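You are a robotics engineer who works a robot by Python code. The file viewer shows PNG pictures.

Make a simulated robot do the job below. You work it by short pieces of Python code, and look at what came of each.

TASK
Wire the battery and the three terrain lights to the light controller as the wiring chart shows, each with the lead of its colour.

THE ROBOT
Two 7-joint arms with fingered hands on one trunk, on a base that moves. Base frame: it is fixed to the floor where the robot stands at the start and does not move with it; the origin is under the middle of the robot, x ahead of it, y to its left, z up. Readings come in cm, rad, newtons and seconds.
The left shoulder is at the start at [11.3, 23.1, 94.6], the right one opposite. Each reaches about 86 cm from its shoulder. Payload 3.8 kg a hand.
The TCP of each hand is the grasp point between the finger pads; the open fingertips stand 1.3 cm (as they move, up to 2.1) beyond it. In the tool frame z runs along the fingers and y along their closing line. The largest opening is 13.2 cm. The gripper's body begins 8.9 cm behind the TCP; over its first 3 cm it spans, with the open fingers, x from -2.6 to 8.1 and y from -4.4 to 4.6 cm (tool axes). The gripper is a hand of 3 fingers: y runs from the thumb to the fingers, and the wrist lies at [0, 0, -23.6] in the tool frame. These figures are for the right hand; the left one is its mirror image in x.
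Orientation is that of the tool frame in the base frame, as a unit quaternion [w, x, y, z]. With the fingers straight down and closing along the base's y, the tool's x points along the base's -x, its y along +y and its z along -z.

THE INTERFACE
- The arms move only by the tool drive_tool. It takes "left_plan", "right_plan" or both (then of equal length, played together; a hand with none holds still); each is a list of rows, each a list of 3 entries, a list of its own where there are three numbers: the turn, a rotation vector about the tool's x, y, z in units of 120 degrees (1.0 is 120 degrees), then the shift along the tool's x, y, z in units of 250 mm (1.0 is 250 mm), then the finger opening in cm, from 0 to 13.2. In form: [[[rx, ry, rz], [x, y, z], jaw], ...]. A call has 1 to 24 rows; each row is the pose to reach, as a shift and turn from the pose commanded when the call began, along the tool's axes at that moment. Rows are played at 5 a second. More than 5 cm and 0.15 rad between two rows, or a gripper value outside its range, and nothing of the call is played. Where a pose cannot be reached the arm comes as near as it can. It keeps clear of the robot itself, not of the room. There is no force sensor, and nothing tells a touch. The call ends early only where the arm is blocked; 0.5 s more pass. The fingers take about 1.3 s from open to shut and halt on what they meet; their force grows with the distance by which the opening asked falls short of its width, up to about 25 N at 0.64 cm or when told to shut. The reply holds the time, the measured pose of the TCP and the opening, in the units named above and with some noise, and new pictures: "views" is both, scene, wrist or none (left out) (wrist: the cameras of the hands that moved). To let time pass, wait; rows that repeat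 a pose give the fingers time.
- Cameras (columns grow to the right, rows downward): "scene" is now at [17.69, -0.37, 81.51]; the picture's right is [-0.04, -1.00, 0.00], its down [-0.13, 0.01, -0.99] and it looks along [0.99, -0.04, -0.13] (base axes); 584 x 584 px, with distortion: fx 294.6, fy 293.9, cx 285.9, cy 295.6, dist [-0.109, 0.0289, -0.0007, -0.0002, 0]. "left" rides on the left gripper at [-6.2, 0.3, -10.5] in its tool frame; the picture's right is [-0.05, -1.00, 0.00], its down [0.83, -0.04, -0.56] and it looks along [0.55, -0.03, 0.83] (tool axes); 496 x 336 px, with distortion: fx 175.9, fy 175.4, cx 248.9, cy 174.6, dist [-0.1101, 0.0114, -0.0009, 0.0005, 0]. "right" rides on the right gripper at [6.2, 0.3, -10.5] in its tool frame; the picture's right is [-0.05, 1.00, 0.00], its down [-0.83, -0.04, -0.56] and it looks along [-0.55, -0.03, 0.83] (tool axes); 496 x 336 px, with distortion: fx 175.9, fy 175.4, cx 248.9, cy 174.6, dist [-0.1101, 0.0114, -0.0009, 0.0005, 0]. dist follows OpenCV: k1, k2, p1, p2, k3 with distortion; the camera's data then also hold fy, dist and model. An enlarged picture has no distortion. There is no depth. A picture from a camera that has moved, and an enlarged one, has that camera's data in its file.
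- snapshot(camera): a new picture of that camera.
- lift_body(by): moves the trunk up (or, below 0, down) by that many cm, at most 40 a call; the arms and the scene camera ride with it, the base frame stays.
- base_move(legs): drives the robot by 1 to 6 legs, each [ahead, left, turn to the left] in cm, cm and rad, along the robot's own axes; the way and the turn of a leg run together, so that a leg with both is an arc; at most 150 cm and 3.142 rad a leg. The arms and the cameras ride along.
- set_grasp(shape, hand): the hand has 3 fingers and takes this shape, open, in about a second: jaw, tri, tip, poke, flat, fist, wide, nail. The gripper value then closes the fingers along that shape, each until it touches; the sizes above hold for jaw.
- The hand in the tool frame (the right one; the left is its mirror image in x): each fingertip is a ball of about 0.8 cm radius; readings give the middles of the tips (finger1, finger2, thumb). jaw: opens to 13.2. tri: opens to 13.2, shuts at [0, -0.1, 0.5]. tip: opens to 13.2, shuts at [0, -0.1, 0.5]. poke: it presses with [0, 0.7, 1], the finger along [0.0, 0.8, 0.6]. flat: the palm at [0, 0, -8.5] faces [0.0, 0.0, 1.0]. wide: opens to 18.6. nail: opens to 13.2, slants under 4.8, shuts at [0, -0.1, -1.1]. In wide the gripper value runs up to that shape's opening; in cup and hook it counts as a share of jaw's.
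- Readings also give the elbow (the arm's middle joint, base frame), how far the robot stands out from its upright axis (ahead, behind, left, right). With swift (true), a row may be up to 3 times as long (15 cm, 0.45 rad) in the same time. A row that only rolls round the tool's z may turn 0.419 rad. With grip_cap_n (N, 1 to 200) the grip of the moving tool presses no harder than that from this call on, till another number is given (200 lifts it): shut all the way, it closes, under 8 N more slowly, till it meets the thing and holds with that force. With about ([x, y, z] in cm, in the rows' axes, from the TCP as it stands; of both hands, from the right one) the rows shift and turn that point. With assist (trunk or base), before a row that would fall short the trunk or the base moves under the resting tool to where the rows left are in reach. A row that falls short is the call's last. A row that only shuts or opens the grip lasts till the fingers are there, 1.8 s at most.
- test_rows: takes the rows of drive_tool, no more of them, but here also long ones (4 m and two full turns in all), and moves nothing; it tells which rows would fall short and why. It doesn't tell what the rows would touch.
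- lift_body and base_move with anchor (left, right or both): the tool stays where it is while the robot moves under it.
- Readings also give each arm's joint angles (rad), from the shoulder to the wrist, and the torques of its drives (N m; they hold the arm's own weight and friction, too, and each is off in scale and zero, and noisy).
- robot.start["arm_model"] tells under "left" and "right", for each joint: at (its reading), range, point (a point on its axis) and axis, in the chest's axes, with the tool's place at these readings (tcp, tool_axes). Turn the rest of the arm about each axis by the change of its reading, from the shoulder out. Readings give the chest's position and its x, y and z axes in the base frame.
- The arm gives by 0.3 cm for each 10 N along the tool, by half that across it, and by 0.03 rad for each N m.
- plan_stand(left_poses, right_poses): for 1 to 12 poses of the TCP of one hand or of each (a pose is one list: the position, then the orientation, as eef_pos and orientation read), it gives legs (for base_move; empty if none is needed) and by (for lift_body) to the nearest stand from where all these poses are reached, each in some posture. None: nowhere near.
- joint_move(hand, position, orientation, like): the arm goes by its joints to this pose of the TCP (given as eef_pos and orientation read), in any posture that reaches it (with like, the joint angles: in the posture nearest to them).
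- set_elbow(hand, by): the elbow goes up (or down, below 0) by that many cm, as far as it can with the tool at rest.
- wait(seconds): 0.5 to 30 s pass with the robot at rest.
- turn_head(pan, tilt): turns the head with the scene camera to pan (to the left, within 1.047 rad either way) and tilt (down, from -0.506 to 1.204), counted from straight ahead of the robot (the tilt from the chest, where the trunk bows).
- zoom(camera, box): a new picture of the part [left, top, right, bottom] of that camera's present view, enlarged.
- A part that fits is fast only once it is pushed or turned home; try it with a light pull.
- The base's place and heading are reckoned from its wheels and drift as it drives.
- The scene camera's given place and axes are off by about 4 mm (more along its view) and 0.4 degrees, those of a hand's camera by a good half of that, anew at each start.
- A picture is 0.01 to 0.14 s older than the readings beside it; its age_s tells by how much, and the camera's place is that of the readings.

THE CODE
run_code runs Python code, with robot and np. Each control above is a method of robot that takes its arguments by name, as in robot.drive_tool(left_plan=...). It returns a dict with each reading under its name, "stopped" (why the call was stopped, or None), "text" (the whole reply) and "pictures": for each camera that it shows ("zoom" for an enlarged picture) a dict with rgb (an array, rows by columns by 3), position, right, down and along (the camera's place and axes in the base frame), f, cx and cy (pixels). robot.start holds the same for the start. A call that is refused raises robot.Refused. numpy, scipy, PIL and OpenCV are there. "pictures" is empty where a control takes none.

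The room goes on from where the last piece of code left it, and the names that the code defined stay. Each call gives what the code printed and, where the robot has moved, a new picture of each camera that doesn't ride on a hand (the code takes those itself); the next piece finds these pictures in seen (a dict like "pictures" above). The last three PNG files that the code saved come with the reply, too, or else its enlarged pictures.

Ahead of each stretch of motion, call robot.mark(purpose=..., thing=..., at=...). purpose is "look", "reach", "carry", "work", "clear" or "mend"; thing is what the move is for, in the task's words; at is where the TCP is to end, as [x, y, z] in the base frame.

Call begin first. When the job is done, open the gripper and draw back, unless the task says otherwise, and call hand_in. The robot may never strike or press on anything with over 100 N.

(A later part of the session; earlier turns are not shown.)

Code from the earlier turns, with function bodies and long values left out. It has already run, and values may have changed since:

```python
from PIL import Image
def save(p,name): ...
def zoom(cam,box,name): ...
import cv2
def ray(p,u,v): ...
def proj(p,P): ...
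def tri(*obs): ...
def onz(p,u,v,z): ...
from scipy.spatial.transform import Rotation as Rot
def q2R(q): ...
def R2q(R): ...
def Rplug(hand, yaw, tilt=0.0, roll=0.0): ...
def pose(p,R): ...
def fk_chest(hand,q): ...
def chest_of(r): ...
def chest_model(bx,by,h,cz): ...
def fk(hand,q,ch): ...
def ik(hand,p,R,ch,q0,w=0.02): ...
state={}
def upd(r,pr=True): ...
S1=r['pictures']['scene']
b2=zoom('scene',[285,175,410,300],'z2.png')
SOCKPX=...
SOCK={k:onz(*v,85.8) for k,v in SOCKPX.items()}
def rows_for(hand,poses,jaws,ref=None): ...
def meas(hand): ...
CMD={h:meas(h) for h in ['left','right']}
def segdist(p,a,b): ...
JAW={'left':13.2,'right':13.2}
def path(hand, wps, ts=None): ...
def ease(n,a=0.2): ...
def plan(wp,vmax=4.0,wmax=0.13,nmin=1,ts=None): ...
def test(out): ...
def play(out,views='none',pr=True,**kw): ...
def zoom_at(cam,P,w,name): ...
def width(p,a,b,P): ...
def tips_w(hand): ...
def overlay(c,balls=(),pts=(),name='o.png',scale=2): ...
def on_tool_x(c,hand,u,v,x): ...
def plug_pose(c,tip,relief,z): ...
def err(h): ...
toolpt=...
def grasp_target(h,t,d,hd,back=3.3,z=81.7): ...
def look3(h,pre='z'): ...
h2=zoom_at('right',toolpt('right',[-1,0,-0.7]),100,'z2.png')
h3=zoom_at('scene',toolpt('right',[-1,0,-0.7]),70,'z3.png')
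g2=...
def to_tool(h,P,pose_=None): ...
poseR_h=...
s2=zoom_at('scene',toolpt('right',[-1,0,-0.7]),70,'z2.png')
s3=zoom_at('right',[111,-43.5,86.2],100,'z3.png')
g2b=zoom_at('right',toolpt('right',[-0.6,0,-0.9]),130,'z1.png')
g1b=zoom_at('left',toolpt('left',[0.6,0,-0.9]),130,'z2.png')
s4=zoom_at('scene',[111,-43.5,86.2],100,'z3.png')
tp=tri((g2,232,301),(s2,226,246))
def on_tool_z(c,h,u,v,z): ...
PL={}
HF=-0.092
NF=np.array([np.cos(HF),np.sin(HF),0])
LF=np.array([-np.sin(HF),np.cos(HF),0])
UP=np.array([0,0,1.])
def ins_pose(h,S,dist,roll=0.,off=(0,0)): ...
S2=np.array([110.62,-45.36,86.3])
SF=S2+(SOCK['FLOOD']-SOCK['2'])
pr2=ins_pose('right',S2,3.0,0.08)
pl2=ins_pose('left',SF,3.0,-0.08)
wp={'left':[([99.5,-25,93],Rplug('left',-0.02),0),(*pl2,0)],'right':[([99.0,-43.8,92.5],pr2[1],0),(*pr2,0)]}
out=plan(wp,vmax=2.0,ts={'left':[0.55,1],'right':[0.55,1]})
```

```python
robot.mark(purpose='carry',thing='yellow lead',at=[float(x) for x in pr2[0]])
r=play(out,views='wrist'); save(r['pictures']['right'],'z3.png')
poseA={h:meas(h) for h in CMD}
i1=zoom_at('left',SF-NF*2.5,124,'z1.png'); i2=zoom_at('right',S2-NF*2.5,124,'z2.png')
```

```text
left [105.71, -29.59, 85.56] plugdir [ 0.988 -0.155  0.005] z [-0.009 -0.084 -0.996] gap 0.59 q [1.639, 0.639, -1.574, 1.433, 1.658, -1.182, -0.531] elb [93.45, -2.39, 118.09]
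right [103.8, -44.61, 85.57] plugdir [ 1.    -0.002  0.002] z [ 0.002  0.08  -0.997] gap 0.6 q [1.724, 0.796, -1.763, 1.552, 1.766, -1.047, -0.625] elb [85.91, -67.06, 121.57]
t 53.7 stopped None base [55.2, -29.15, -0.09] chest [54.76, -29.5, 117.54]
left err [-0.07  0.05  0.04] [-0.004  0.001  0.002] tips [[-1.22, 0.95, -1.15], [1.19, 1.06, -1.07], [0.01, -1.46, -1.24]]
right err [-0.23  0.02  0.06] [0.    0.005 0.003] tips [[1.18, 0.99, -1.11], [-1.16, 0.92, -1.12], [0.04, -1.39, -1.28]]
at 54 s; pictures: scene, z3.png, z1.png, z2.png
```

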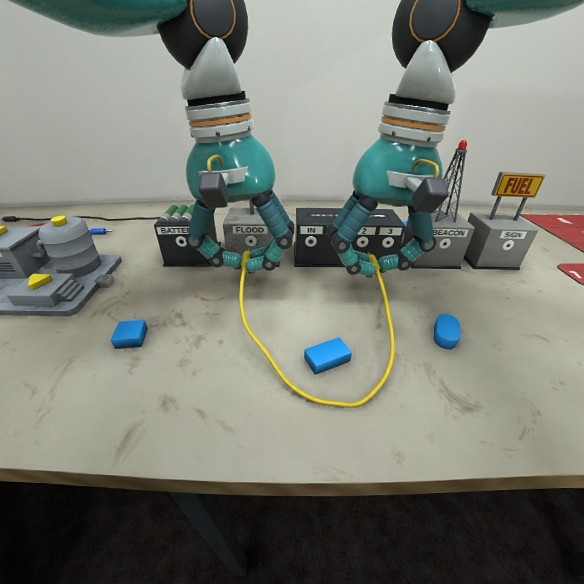

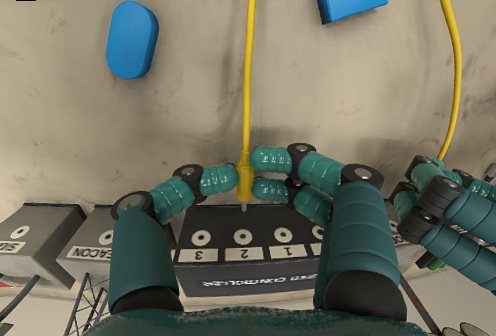

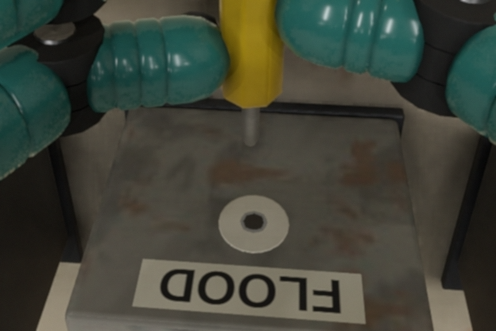

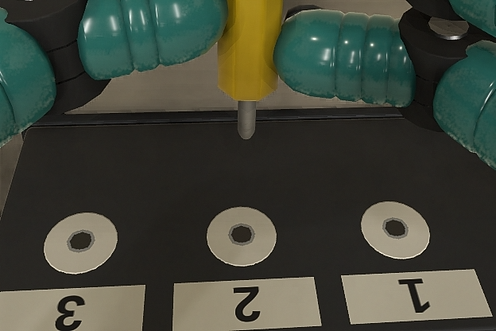

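```python
print('3',tri((i2,79.5,240.5),(s3,78.5,165)),'1',tri((i2,395.5,228),(s3,302,156)))
for z in [86.0,86.3,86.6]:
    a,b,c=onz(i2,79.5,240.5,z),onz(i2,241,234,z),onz(i2,395.5,228,z); print(z,b,np.linalg.norm(a-c).round(3),np.arctan2(*(c-a)[:2]).round(3),'ring R',np.linalg.norm(onz(i2,206.5,237,z)-onz(i2,276.5,235,z)).round(3),'F',onz(i1,252.5,221,z),np.linalg.norm(onz(i1,218,224,z)-onz(i1,289,224,z)).round(3))
for h,c,t in [('right',i2,(247,138)),('left',i1,(250,146))]: print(h,on_tool_z(c,h,*t,-0.8),toolpt(h,PL[h][0]))
j1=zoom_at('scene',SF-NF*2.5,70,'z1.png'); j2=zoom_at('scene',S2-NF*2.5,70,'z2.png')
j3=zoom_at('left',S2-NF*2.5,124,'z3.png')
```

```text
3 (array([110.6 , -49.15,  85.98]), [0.09, 0.09]) 1 (array([111.16, -41.79,  86.1 ]), [0.02, 0.02])
86.0 [110.95 -45.5   86.  ] 7.498 0.1 ring R 1.662 F [112.01 -29.76  86.  ] 1.64
86.3 [110.55 -45.48  86.3 ] 7.267 0.101 ring R 1.621 F [111.64 -29.71  86.3 ] 1.59
86.6 [110.15 -45.47  86.6 ] 7.045 0.1 ring R 1.57 F [111.26 -29.65  86.6 ] 1.55
right [-3.656 -0.454 -0.8  ] [107.412 -45.055  86.344]
left [ 3.521 -0.53  -0.8  ] [109.129 -29.559  86.331]
at 54 s; pictures: z1.png, z2.png, z3.png
```

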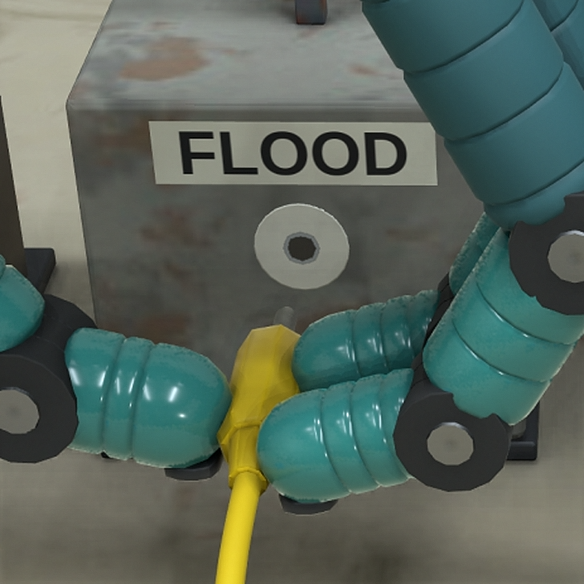

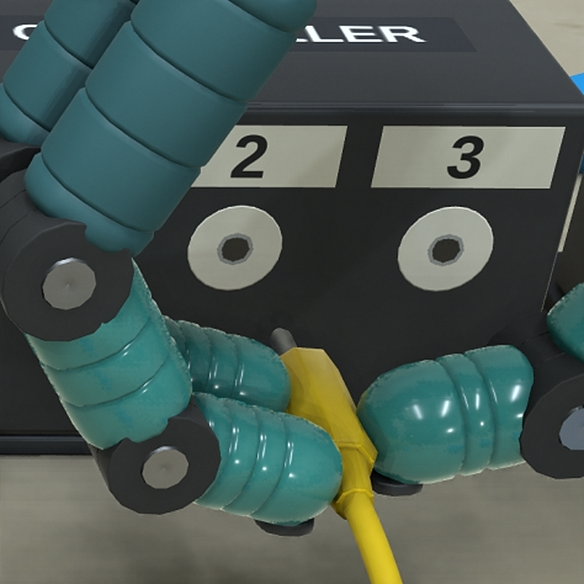

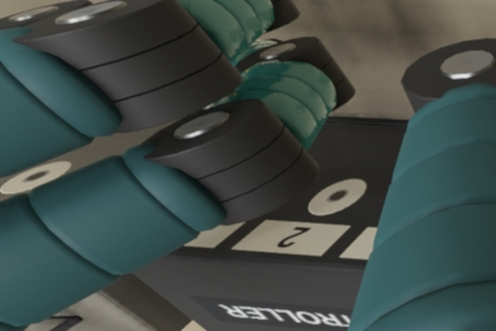

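```python
def rel(v): return np.array([v@NF,v@LF,v[2]]).round(2)
def tri_raw(*obs):
    A=np.zeros((3,3));b=np.zeros(3)
    for p,u,v in obs:
        o,d=ray(p,u,v);M=np.eye(3)-np.outer(d,d);A+=M;b+=M@o
    return np.linalg.solve(A,b)
for h,c,s,tc,ts,hc,hs in [('right',i2,j2,(247,137),(279,334),(241,234),(234.5,248)),('left',i1,j1,(250,145),(286,311),(252.5,221),(301.5,246.5))]:
    t=tri((c,*tc),(s,*ts)); o=tri((c,*hc),(s,*hs)); print(h,'tip',t,'hole',o,'rel',rel(o[0]-t[0]))
    for z in [86.0,86.3]:
        print('  same height',z,'hand',rel(onz(c,*hc,z)-onz(c,*tc,z)),'scene',rel(onz(s,*hs,z-0.3)-onz(s,*ts,z-0.3)))
print('hole2 L cam',tri((j3,337,197),(i2,241,234)),tri((j3,337,197),(j2,234.5,248)))
print('relief R',tri((s2,314,392),(g2b,247,62)),to_tool('right',tri((s2,314,392),(g2b,247,62))[0],(np.array([97.84,-42.98,95.7]),Rplug('right',-0.092))))
```

```text
right tip (array([108.1 , -45.14,  85.67]), [0.01, 0.01]) hole (array([111.7 , -45.54,  85.41]), [0.03, 0.03]) rel [ 3.62 -0.07 -0.26]
  same height 86.0 hand [ 3.2  -0.07  0.  ] scene [3.05 0.09 0.  ]
  same height 86.3 hand [ 3.11 -0.06  0.  ] scene [3.   0.09 0.  ]
left tip (array([109.3 , -29.56,  86.28]), [0.0, 0.0]) hole (array([111.97, -29.76,  86.04]), [0.01, 0.01]) rel [ 2.68  0.05 -0.24]
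  same height 86.0 hand [2.43 0.06 0.  ] scene [ 2.29 -0.02  0.  ]
  same height 86.3 hand [2.36 0.06 0.  ] scene [ 2.26 -0.03  0.  ]
hole2 L cam (array([110.72, -45.48,  86.04]), [0.11, 0.11]) (array([110.37, -45.04,  86.14]), [0.06, 0.06])
relief R (array([ 96.69, -42.71,  96.15]), [0.13, 0.13]) [ 1.17  0.16 -0.45]
at 54 s; pictures: none, as the robot has not moved
```

```python
def nudge(d,n=None,jaw=None,vmax=1.0,**kw):
    wp={h:[(CMD[h][0]+NF*v[0]+LF*v[1]+UP*v[2],CMD[h][1],JAW[h] if jaw is None else jaw)] for h,v in d.items()}
    return play(plan(wp,vmax=vmax,nmin=n or 1),**kw)
robot.mark(purpose='work',thing='yellow plugs into socket 2 and FLOOD',at=[108.4,-45.1,85.5])
r=nudge({'right':(2.75,-0.06,0),'left':(2.05,0.05,0)})
def views(pairs,w=83,ws=50):
    out=[];ims=[]
    for h,S in pairs:
        a=zoom_at(h,S-NF*0.8,w,'t.png'); b=zoom_at('scene',S-NF*0.8-UP*0.3,ws,'t.png'); out+= [a,b]
    import os; os.remove('t.png')
    return out
def show(*cs,name='v.png'):
    Hh=max(c['rgb'].shape[0] for c in cs); im=np.hstack([np.pad(c['rgb'],((0,Hh-c['rgb'].shape[0]),(0,0),(0,0))) for c in cs]); Image.fromarray(im).save(name)
i2,j2,i1,j1=views([('right',S2),('left',SF)])
show(i2,j2,name='z1.png'); show(i1,j1,name='z2.png')
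```

```text
left [107.79, -29.88, 85.6] plugdir [ 0.988 -0.154  0.002] z [-0.01  -0.083 -0.996] gap 0.59 q [1.634, 0.604, -1.559, 1.326, 1.677, -1.203, -0.604] elb [93.25, -3.17, 117.7]
right [106.58, -45.07, 85.54] plugdir [ 1.    -0.002  0.002] z [ 0.002  0.08  -0.997] gap 0.6 q [1.703, 0.75, -1.733, 1.412, 1.801, -1.086, -0.723] elb [86.75, -66.0, 120.9]
t 55.1 stopped None base [55.19, -29.15, -0.09] chest [54.76, -29.5, 117.54]
right err [-0.18 -0.13  0.03] [0.    0.005 0.003] tips [[1.18, 0.99, -1.11], [-1.16, 0.92, -1.12], [0.04, -1.39, -1.28]]
left err [-0.03 -0.11  0.08] [-0.004  0.003  0.004] tips [[-1.22, 0.95, -1.15], [1.19, 1.06, -1.07], [0.01, -1.46, -1.24]]
at 55 s; pictures: scene, z1.png, z2.png
```

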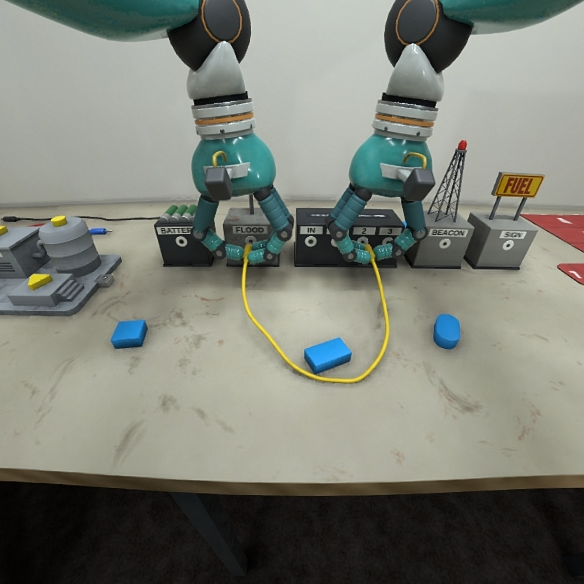

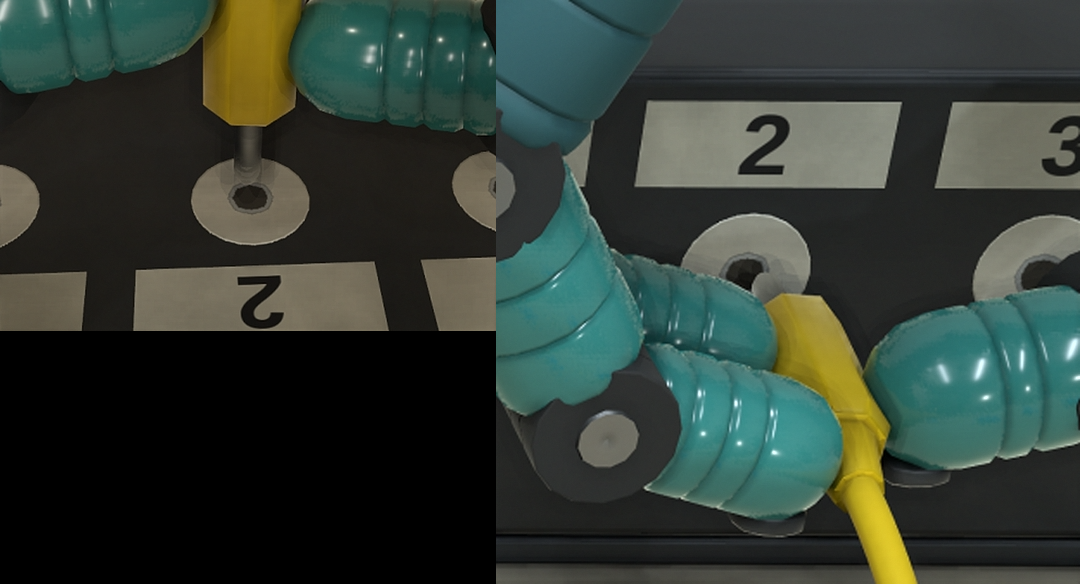

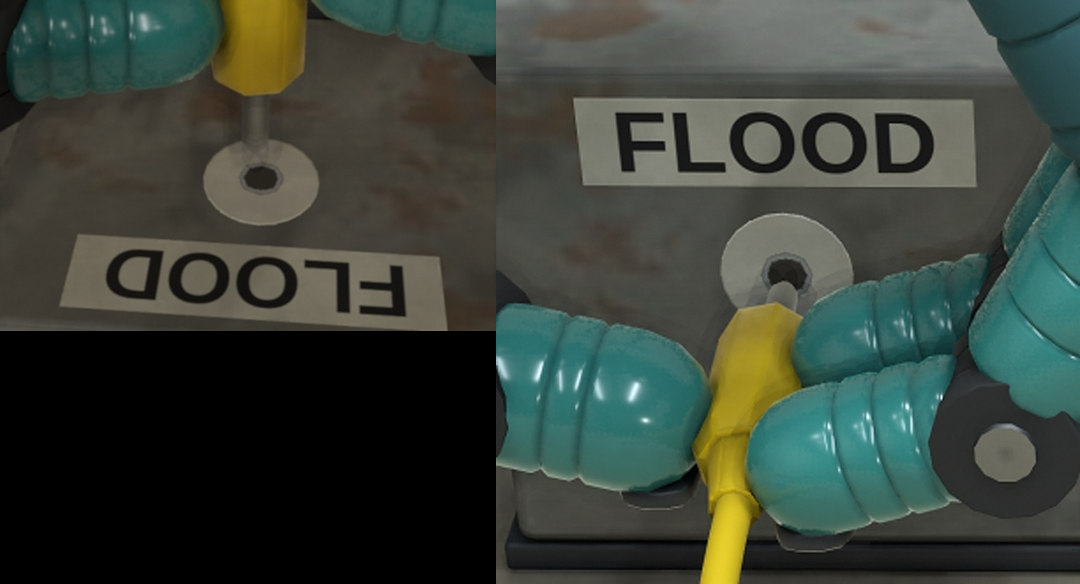

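```python
for h,c,s,tc,ts,hc,hs in [('right',i2,j2,(247,180),(267,283),(251,197),(249,273)),('left',i1,j1,(256,159),(287,289),(261,178),(290,273))]:
    print(h,'hand',rel(onz(c,*hc,86.3)-onz(c,*tc,86.3)),'scene',rel(onz(s,*hs,85.9)-onz(s,*ts,85.9)))
tq={h:np.array(state[h+'_joint torques']) for h in CMD}
wp={'right':[(CMD['right'][0]+NF*a+LF*0.07,CMD['right'][1],0) for a in (0.15,0.5,0.9)],'left':[(CMD['left'][0]+NF*a+LF*0.05,CMD['left'][1],0) for a in (0.15,0.5,0.9)]}
r=play(wp); print({h:np.array(state[h+'_joint torques'])-tq[h] for h in CMD})
i2,j2,i1,j1=views([('right',S2),('left',SF)])
show(i2,j2,name='z1.png'); show(i1,j1,name='z2.png')
```

```text
right hand [0.33 0.06 0.  ] scene [0.27 0.17 0.  ]
left hand [0.35 0.07 0.  ] scene [0.42 0.01 0.  ]
left [108.59, -29.89, 85.62] plugdir [ 0.988 -0.155  0.005] z [-0.009 -0.084 -0.996] gap 0.59 q [1.63, 0.586, -1.552, 1.276, 1.684, -1.211, -0.639] elb [93.3, -3.56, 117.47]
right [107.57, -45.02, 85.51] plugdir [ 1.    -0.002  0.004] z [ 0.004  0.08  -0.997] gap 0.64 q [1.696, 0.73, -1.723, 1.36, 1.812, -1.1, -0.754] elb [86.8, -65.2, 120.27]
t 56.8 stopped None base [55.19, -29.15, -0.09] chest [54.74, -29.5, 117.54]
right err [-0.09 -0.07  0.  ] [0.    0.003 0.003] tips [[1.18, 0.99, -1.11], [-1.29, 1.0, -1.03], [0.04, -1.39, -1.28]]
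left err [-0.13 -0.08  0.1 ] [-0.004  0.001  0.002] tips [[-1.22, 0.95, -1.15], [1.19, 1.06, -1.07], [0.01, -1.46, -1.24]]
{'left': array([ 0.28,  0.17,  0.11, -0.48,  0.  ,  0.04, -0.05]), 'right': array([ 0.09, -0.51,  0.25, -1.37, -0.15,  0.21, -0.05])}
at 57 s; pictures: scene, z1.png, z2.png
```

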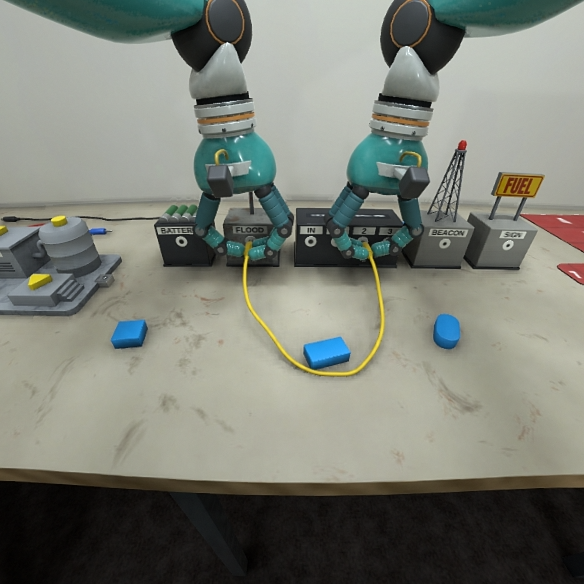

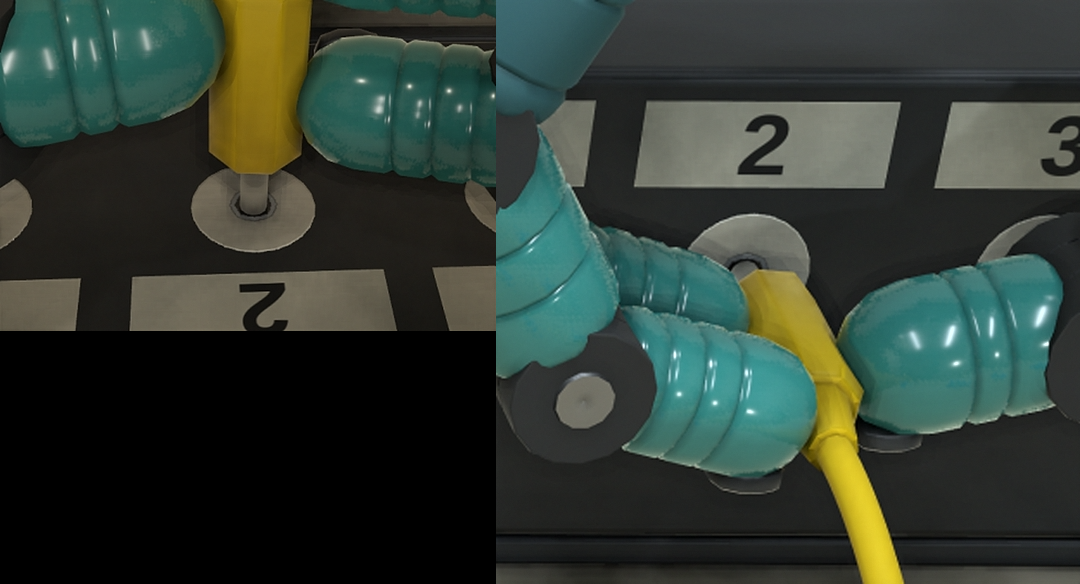

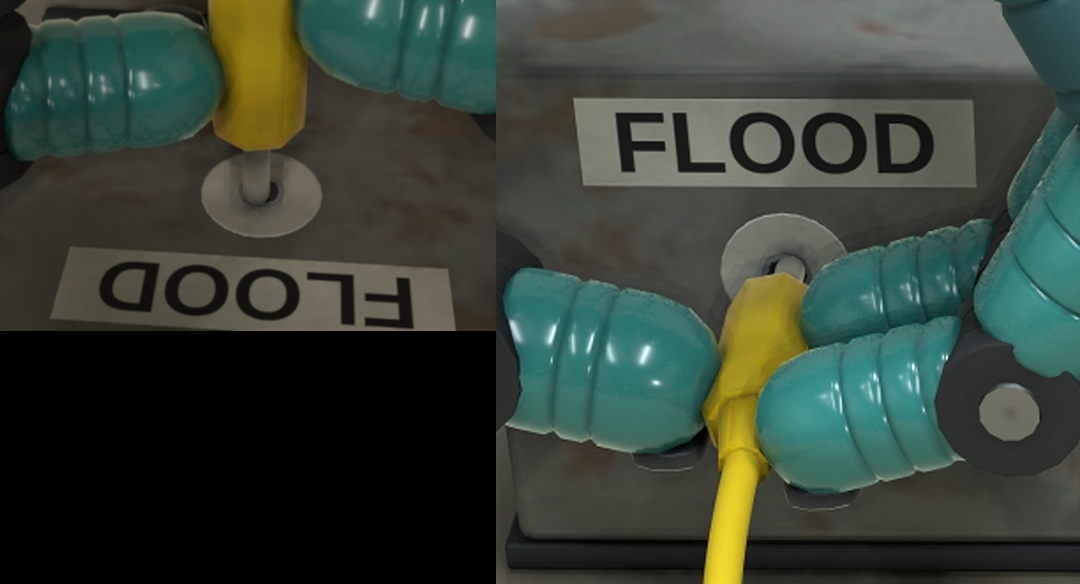

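```python
zb1=zoom('scene',[280,310,380,410],'z1.png')
def blue_top(c,z=83.0,thr=None):
    rgb=c['rgb'].astype(int); m=((rgb[...,2]>140)&(rgb[...,2]-rgb[...,0]>90)).astype(np.uint8)
    n,lab,st_,cen=cv2.connectedComponentsWithStats(m); out=[]
    for i in range(1,n):
        if st_[i,4]<60: continue
        vs,us=np.nonzero(lab==i); P=np.array([onz(c,u,v,z)[:2] for u,v in zip(us[::max(1,len(us)//400)],vs[::max(1,len(us)//400)])],np.float32)
        (cx,cy),(w,h),a=cv2.minAreaRect(P); out.append((round(cx,1),round(cy,1),round(w,1),round(h,1),round(a,1)))
    return out
print(blue_top(S1)); print(blue_top(seen['scene']))
Image.fromarray(np.hstack([cv2.resize(x['rgb'][310:410,280:380],None,fx=5,fy=5,interpolation=cv2.INTER_CUBIC) for x in (S1,seen['scene'])])).save('z2.png')
```

```text
[(95.8, -50.6, 2.4, 4.9, 59.4), (98.6, -16.4, 3.1, 2.9, 4.6), (93.9, -37.0, 2.6, 4.1, 20.6)]
[(95.9, -50.7, 2.4, 4.9, 59.6), (98.6, -16.4, 3.2, 3.1, 6.5), (94.1, -37.0, 2.7, 4.1, 11.6)]
at 57 s; pictures: z1.png, z2.png
```

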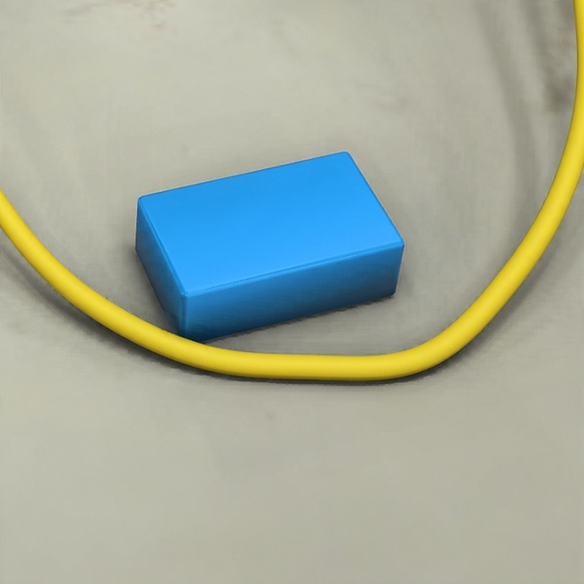

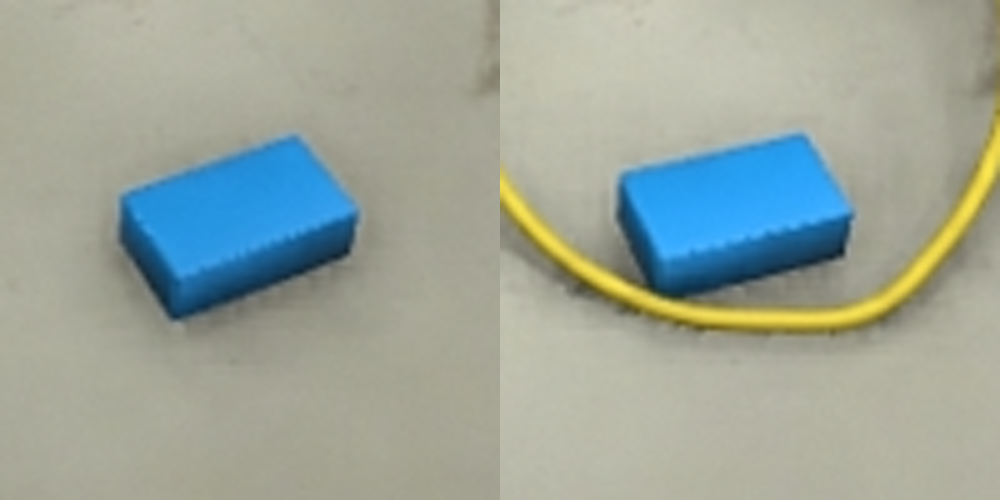

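```python
tq={h:np.array(state[h+'_joint torques']) for h in CMD}
wp={'right':[(CMD['right'][0]+NF*a,CMD['right'][1],0) for a in (0.3,0.6,0.9)],'left':[(CMD['left'][0]+NF*a+LF*0.05-UP*0.03,CMD['left'][1],0) for a in (0.3,0.6,0.9)]}
r=play(wp); print({h:np.array(state[h+'_joint torques'])-tq[h] for h in CMD})
i2,j2,i1,j1=views([('right',S2),('left',SF)],w=100)
show(i2,j2,name='z1.png'); show(i1,j1,name='z2.png')
print(blue_top(robot.snapshot(camera='scene')['pictures']['scene']))
```

```text
left [109.29, -30.0, 85.49] plugdir [ 0.988 -0.154  0.002] z [-0.01  -0.083 -0.996] gap 0.6 q [1.63, 0.569, -1.545, 1.229, 1.693, -1.22, -0.672] elb [93.22, -4.36, 117.06]
right [108.21, -45.04, 85.48] plugdir [ 1. -0. -0.] z [ 0.     0.08  -0.997] gap 0.54 q [1.709, 0.712, -1.74, 1.318, 1.843, -1.098, -0.787] elb [87.43, -64.69, 120.39]
t 57.7 stopped None base [55.54, -29.75, -0.088] chest [54.48, -29.38, 117.54]
right err [-0.35 -0.   -0.03] [0.    0.007 0.005] tips [[1.22, 1.0, -1.06], [-1.29, 1.0, -1.03], [0.04, -1.39, -1.28]]
left err [-0.33 -0.16 -0.  ] [-0.004  0.003  0.004] tips [[-1.22, 0.95, -1.15], [1.19, 1.06, -1.07], [0.01, -1.46, -1.24]]
{'left': array([ 0.54,  0.72,  0.27, -0.95, -0.74,  0.51,  0.03]), 'right': array([ 1.73,  1.36,  0.15, -1.57, -0.87,  0.74,  0.04])}
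[(95.9, -50.7, 2.4, 4.8, 62.7), (98.6, -16.4, 3.1, 3.1, 5.8), (94.5, -36.9, 2.7, 4.1, 2.1)]
at 58 s; pictures: scene, z1.png, z2.png
```

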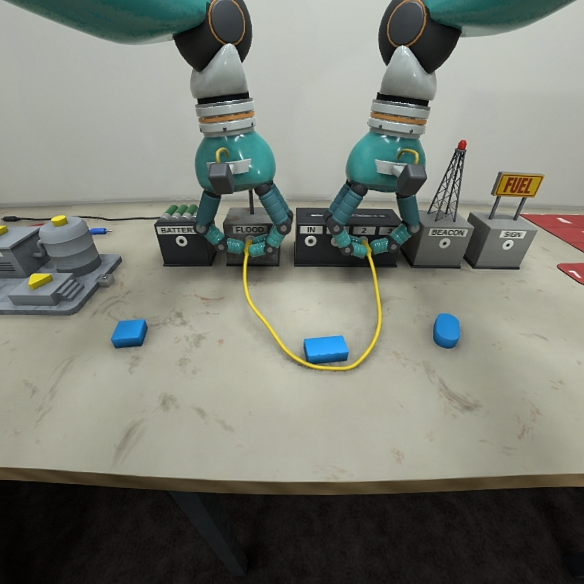

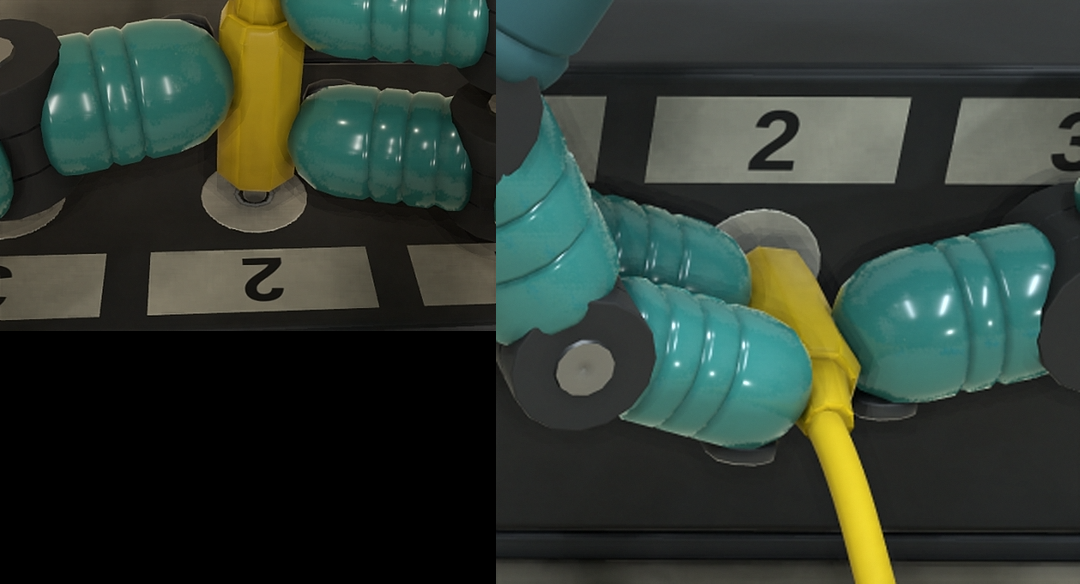

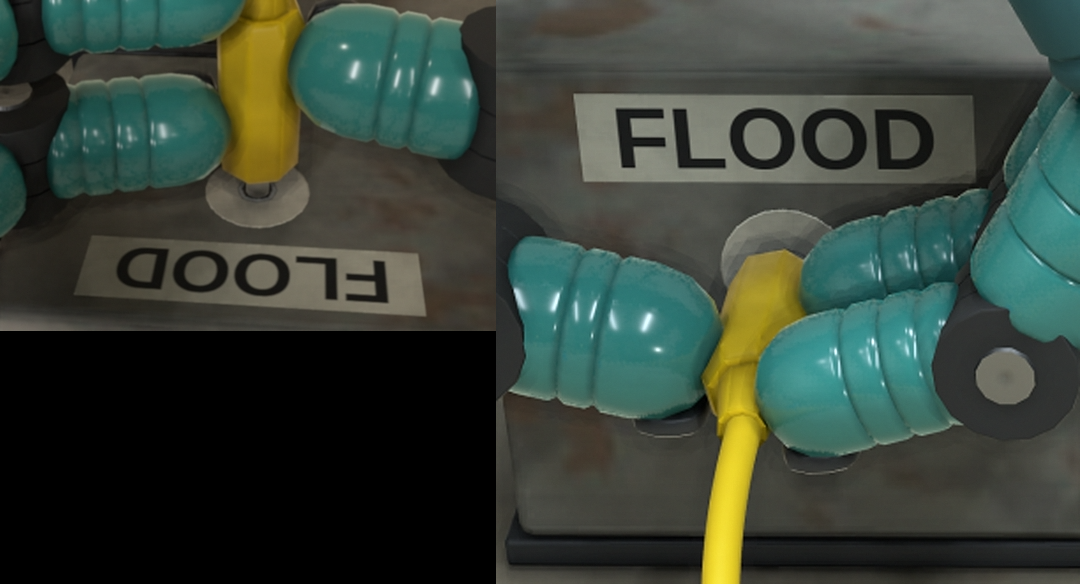

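```python
def gap(c,hole,edge,z=86.3,r=0.57):
    o=onz(c,*hole,z); e=onz(c,*edge,z+r); return rel(o-e),o
for z in (86.0,86.3):
    print(z,gap(i2,(254.5,197),(256,191),z),gap(i1,(258,190),(258,182),z), gap(j2,(259,267),(288,249),z-0.35),gap(j1,(290,268),(280,251),z-0.35))
m1=zoom_at('right',S2+LF*2.0-NF*1.0+UP*0.5,110,'z1.png'); m2=zoom_at('left',S2+LF*2.5-NF*1.0+UP*0.5,110,'z2.png'); m3=zoom_at('right',SF-LF*2.5-NF*1.0+UP*0.5,110,'z3.png')
```

```text
86.0 (array([ 0.63,  0.03, -0.57]), array([110.76, -45.26,  86.  ])) (array([ 0.68, -0.03, -0.57]), array([112.19, -29.75,  86.  ])) (array([ 0.65,  0.12, -0.57]), array([111.24, -45.36,  85.65])) (array([ 0.69, -0.01, -0.57]), array([112.81, -29.7 ,  85.65]))
86.3 (array([ 0.63,  0.03, -0.57]), array([110.49, -45.26,  86.3 ])) (array([ 0.67, -0.03, -0.57]), array([111.92, -29.71,  86.3 ])) (array([ 0.66,  0.12, -0.57]), array([110.66, -45.13,  85.95])) (array([ 0.7 , -0.01, -0.57]), array([112.21, -29.73,  85.95]))
at 58 s; pictures: z1.png, z2.png, z3.png
```

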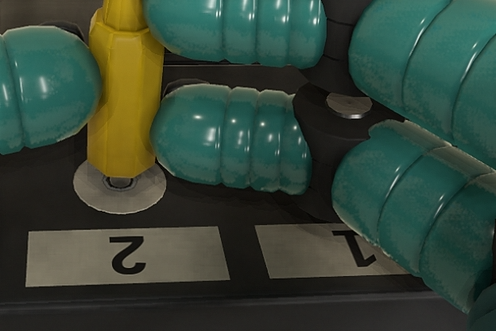

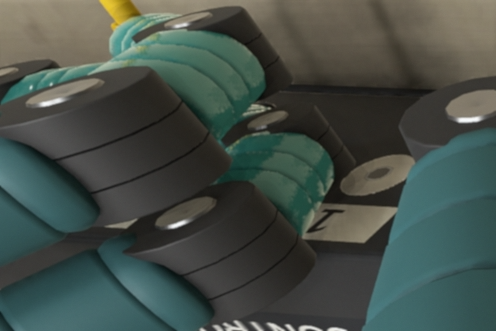

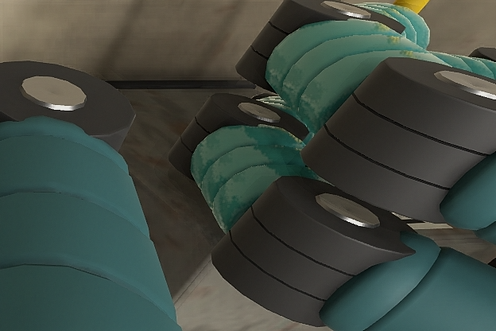

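```python
CAMT={'right':(np.array([6.2,0.3,-10.5]),np.array([[-0.0512,0.9987,0.0],[-0.8292,-0.0418,-0.5574],[-0.5566,-0.0296,0.8303]])),'left':(np.array([-6.2,0.3,-10.5]),np.array([[-0.0512,-0.9987,0.0],[0.8292,-0.0418,-0.5574],[0.5566,-0.0296,0.8303]]))}
def tcp_from_cam(h,c):
    t,A=CAMT[h]; R=np.array([c['right'],c['down'],c['along']]).T@A
    return c['position']-R@t,R
for h,c in [('right',g2b),('right',i2),('right',m1),('left',g1b),('left',i1),('left',m2)]:
    p,R=tcp_from_cam(h,c); print(h,p.round(2),R[:,2].round(3),c['position'])
print(meas('right')[0],meas('left')[0], j2['position'],s4['position'],b2['position'])
r=upd(robot.wait(seconds=0.5)); print(state['left_joint torques'],state['right_joint torques'],tq)
```

```text
right [ 97.88 -42.77  95.54] [-0.009  0.002 -1.   ] [ 91.83 -41.92 106.1 ]
right [108.04 -44.69  85.38] [-0.002  0.081 -0.997] [101.86 -45.24  95.88]
right [108.04 -44.69  85.38] [-0.002  0.081 -0.997] [101.86 -45.24  95.88]
left [ 98.01 -15.11  96.26] [-0.004  0.003 -1.   ] [ 91.96 -16.35 106.78]
left [109.35 -29.93  85.38] [-0.011 -0.082 -0.997] [103.3  -28.41  95.86]
left [109.35 -29.93  85.38] [-0.011 -0.082 -0.997] [103.3  -28.41  95.86]
[108.21 -45.04  85.48] [109.29 -30.    85.49] [ 75.02 -31.26 104.36] [ 75.13 -31.28 104.27] [ 75.13 -31.27 104.33]
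left [109.29, -30.0, 85.48] plugdir [ 0.988 -0.155  0.005] z [-0.009 -0.084 -0.996] gap 0.6 q [1.63, 0.569, -1.545, 1.229, 1.691, -1.22, -0.67] elb [93.22, -4.36, 117.06]
right [108.22, -45.03, 85.48] plugdir [ 1.    -0.     0.002] z [ 0.002  0.08  -0.997] gap 0.54 q [1.709, 0.712, -1.74, 1.318, 1.841, -1.098, -0.785] elb [87.43, -64.69, 120.39]
t 58.2 stopped None base [55.55, -29.75, -0.088] chest [54.49, -29.38, 117.55]
[18.35, 6.56, 7.78, -1.91, -0.75, 0.76, 0.01] [18.63, 7.51, 7.2, -3.18, -1.13, 1.0, 0.06] {'left': array([17.62,  5.6 ,  7.59, -0.95, -0.07,  0.21, -0.01]), 'right': array([16.86,  5.73,  7.13, -1.92, -0.33,  0.23,  0.03])}
at 58 s; pictures: scene
```

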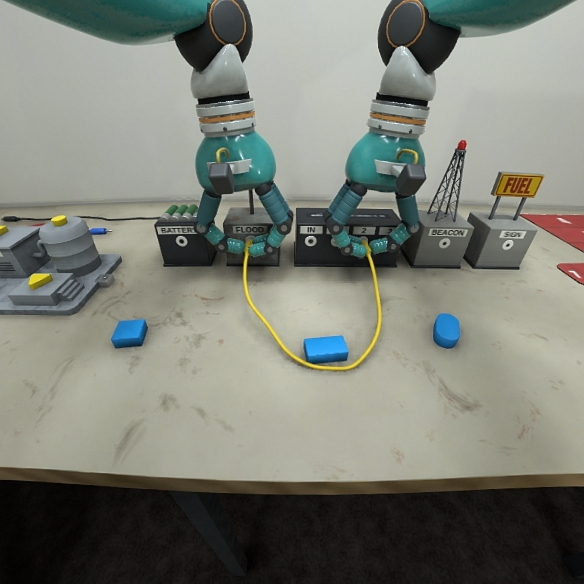

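```python
robot.mark(purpose='work',thing='yellow plug into socket 2',at=[108.9,-45.1,85.5])
wp={'right':[(CMD['right'][0]+NF*a,CMD['right'][1],0) for a in (0.0,0.2,0.4,0.6)]}
r=play(wp,grip_cap_n=10); print({h:np.array(state[h+'_joint torques'])-tq[h] for h in CMD})
i2,j2=views([('right',S2)],w=100)
show(i2,j2,name='z1.png')
```

```text
left [109.3, -29.99, 85.48] plugdir [ 0.988 -0.155  0.005] z [-0.009 -0.084 -0.996] gap 0.6 q [1.63, 0.569, -1.545, 1.229, 1.691, -1.22, -0.67] elb [93.22, -4.36, 117.06]
right [108.67, -44.95, 85.55] plugdir [ 1.    -0.     0.002] z [ 0.002  0.08  -0.997] gap 0.48 q [1.703, 0.702, -1.733, 1.288, 1.847, -1.105, -0.806] elb [87.38, -64.81, 120.25]
t 59.4 stopped None base [55.55, -29.75, -0.088] chest [54.49, -29.38, 117.55]
right err [-0.48  0.14  0.04] [0.    0.005 0.005] tips [[1.21, 1.03, -1.11], [-1.21, 0.88, -1.01], [-0.02, -1.33, -1.2]]
{'left': array([ 0.81,  0.82,  0.16, -0.92, -0.7 ,  0.53,  0.04]), 'right': array([ 1.85,  1.31,  0.21, -2.42, -1.05,  0.9 , -0.04])}
at 59 s; pictures: scene, z1.png
```

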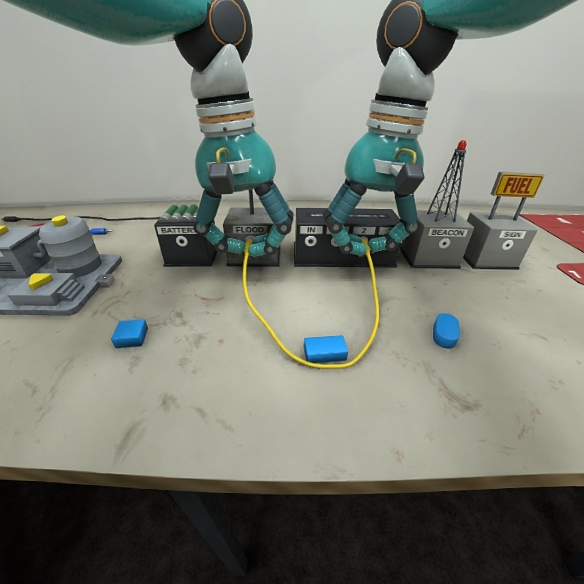

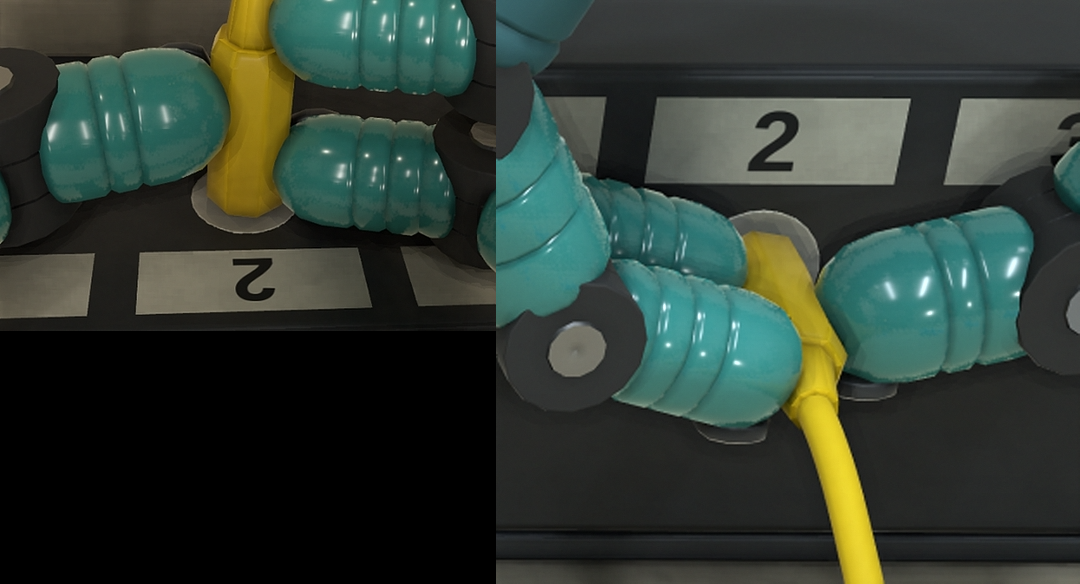

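```python
print(gap(i2,(243.5,197.5),(246,216)),gap(j2,(259,267),(273,235),85.95))
robot.mark(purpose='work',thing='yellow plugs into socket 2 and FLOOD',at=[109.9,-30.1,85.5])
wp={'right':[(CMD['right'][0]+NF*a,CMD['right'][1],0) for a in (0.15,0.3,0.4,0.4,0.4)],'left':[(CMD['left'][0]+NF*a,CMD['left'][1],0) for a in (0.1,0.35,0.6,0.85,1.05)]}
r=play(wp,grip_cap_n=10); print({h:np.array(state[h+'_joint torques'])-tq[h] for h in CMD})
i2,j2,i1,j1=views([('right',S2),('left',SF)],w=100)
show(i2,j2,name='z1.png'); show(i1,j1,name='z2.png')
print(blue_top(robot.snapshot(camera='scene')['pictures']['scene']))
```

```text
(array([ 0.14, -0.01, -0.57]), array([110.44, -45.43,  86.3 ])) (array([ 0.3 ,  0.02, -0.57]), array([110.68, -45.13,  85.95]))
left [110.13, -29.93, 85.69] plugdir [ 0.988 -0.158  0.002] z [-0.01  -0.081 -0.997] gap 0.42 q [1.627, 0.548, -1.536, 1.173, 1.7, -1.232, -0.71] elb [93.1, -4.97, 116.93]
right [108.8, -45.1, 85.54] plugdir [1.    0.002 0.   ] z [-0.     0.08  -0.997] gap 0.47 q [1.7, 0.695, -1.73, 1.272, 1.85, -1.112, -0.817] elb [87.32, -64.22, 120.05]
t 60.6 stopped None base [55.55, -29.76, -0.088] chest [54.49, -29.43, 117.49]
right err [-0.75  0.03  0.03] [0.    0.007 0.007] tips [[1.21, 1.03, -1.11], [-1.21, 0.88, -1.01], [-0.02, -1.33, -1.2]]
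left err [-0.54  0.01  0.2 ] [-0.002  0.003 -0.   ] tips [[-1.23, 0.93, -1.07], [1.24, 0.89, -1.05], [0.04, -1.19, -1.29]]
{'left': array([ 1.95,  2.13,  0.5 , -2.76, -1.61,  1.21,  0.01]), 'right': array([ 3.58,  3.12,  0.55, -3.84, -1.89,  1.89,  0.04])}
[(95.9, -50.7, 2.4, 4.9, 59.4), (98.6, -16.4, 3.1, 3.0, 5.6), (94.8, -37.0, 4.0, 2.6, 84.4)]
at 61 s; pictures: scene, z1.png, z2.png
```

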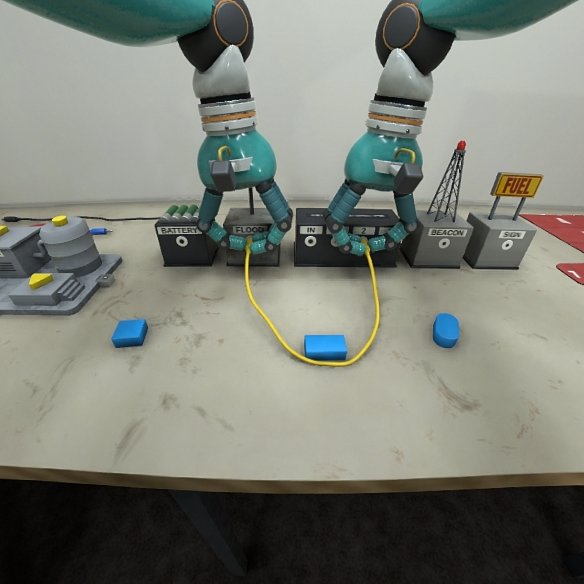

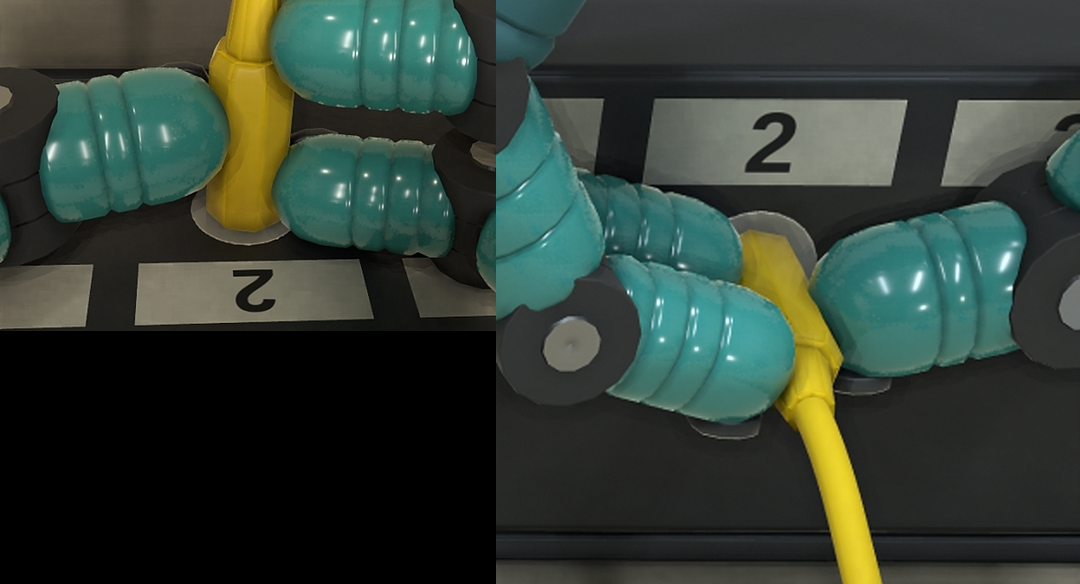

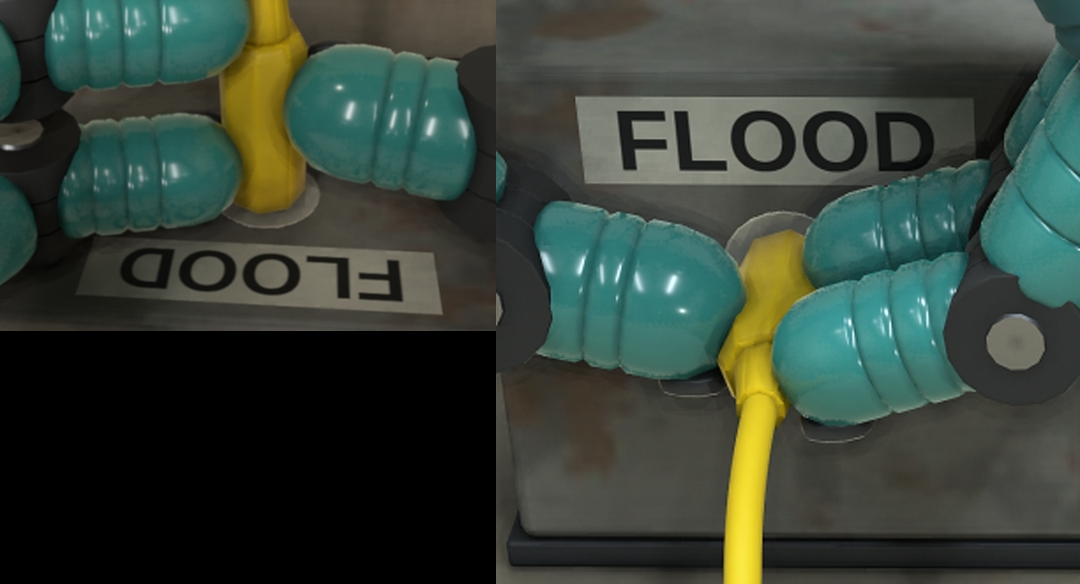

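```python
print(gap(i2,(243.5,208),(246,230)),gap(i1,(268,191),(264,213)))
wp={'right':[(CMD['right'][0]-NF*a,CMD['right'][1],0) for a in (0.3,0.6,0.8)],'left':[(CMD['left'][0]-NF*a,CMD['left'][1],0) for a in (0.25,0.5,0.68)]}
r=play(wp); print({h:np.array(state[h+'_joint torques'])-tq[h] for h in CMD})
i2,j2,i1,j1=views([('right',S2),('left',SF)],w=100)
show(i2,j2,name='z1.png'); show(i1,j1,name='z2.png')
```

```text
(array([ 0.06, -0.  , -0.57]), array([110.62, -45.38,  86.3 ])) (array([ 0.08,  0.03, -0.57]), array([111.89, -29.59,  86.3 ]))
left [110.08, -29.85, 85.6] plugdir [ 0.988 -0.155  0.005] z [-0.009 -0.084 -0.996] gap 0.42 q [1.627, 0.559, -1.536, 1.199, 1.689, -1.225, -0.689] elb [93.49, -4.78, 116.88]
right [108.73, -45.04, 85.57] plugdir [ 1.    -0.     0.002] z [ 0.002  0.08  -0.997] gap 0.43 q [1.702, 0.707, -1.731, 1.299, 1.84, -1.103, -0.799] elb [87.14, -64.64, 120.42]
t 61.6 stopped None base [55.57, -29.76, -0.088] chest [54.68, -29.38, 117.59]
right err [-0.03  0.01  0.06] [0.    0.005 0.005] tips [[1.21, 1.03, -1.11], [-1.21, 0.88, -1.01], [-0.02, -1.33, -1.2]]
left err [0.09 0.02 0.11] [-0.004  0.001  0.002] tips [[-1.23, 0.93, -1.07], [1.24, 0.89, -1.05], [0.04, -1.19, -1.29]]
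{'left': array([-1.76, -0.79, -1.15,  0.01,  0.23, -0.58, -0.02]), 'right': array([-0.03,  1.46, -1.31,  0.44, -0.1 , -0.41,  0.1 ])}
at 62 s; pictures: scene, z1.png, z2.png
```

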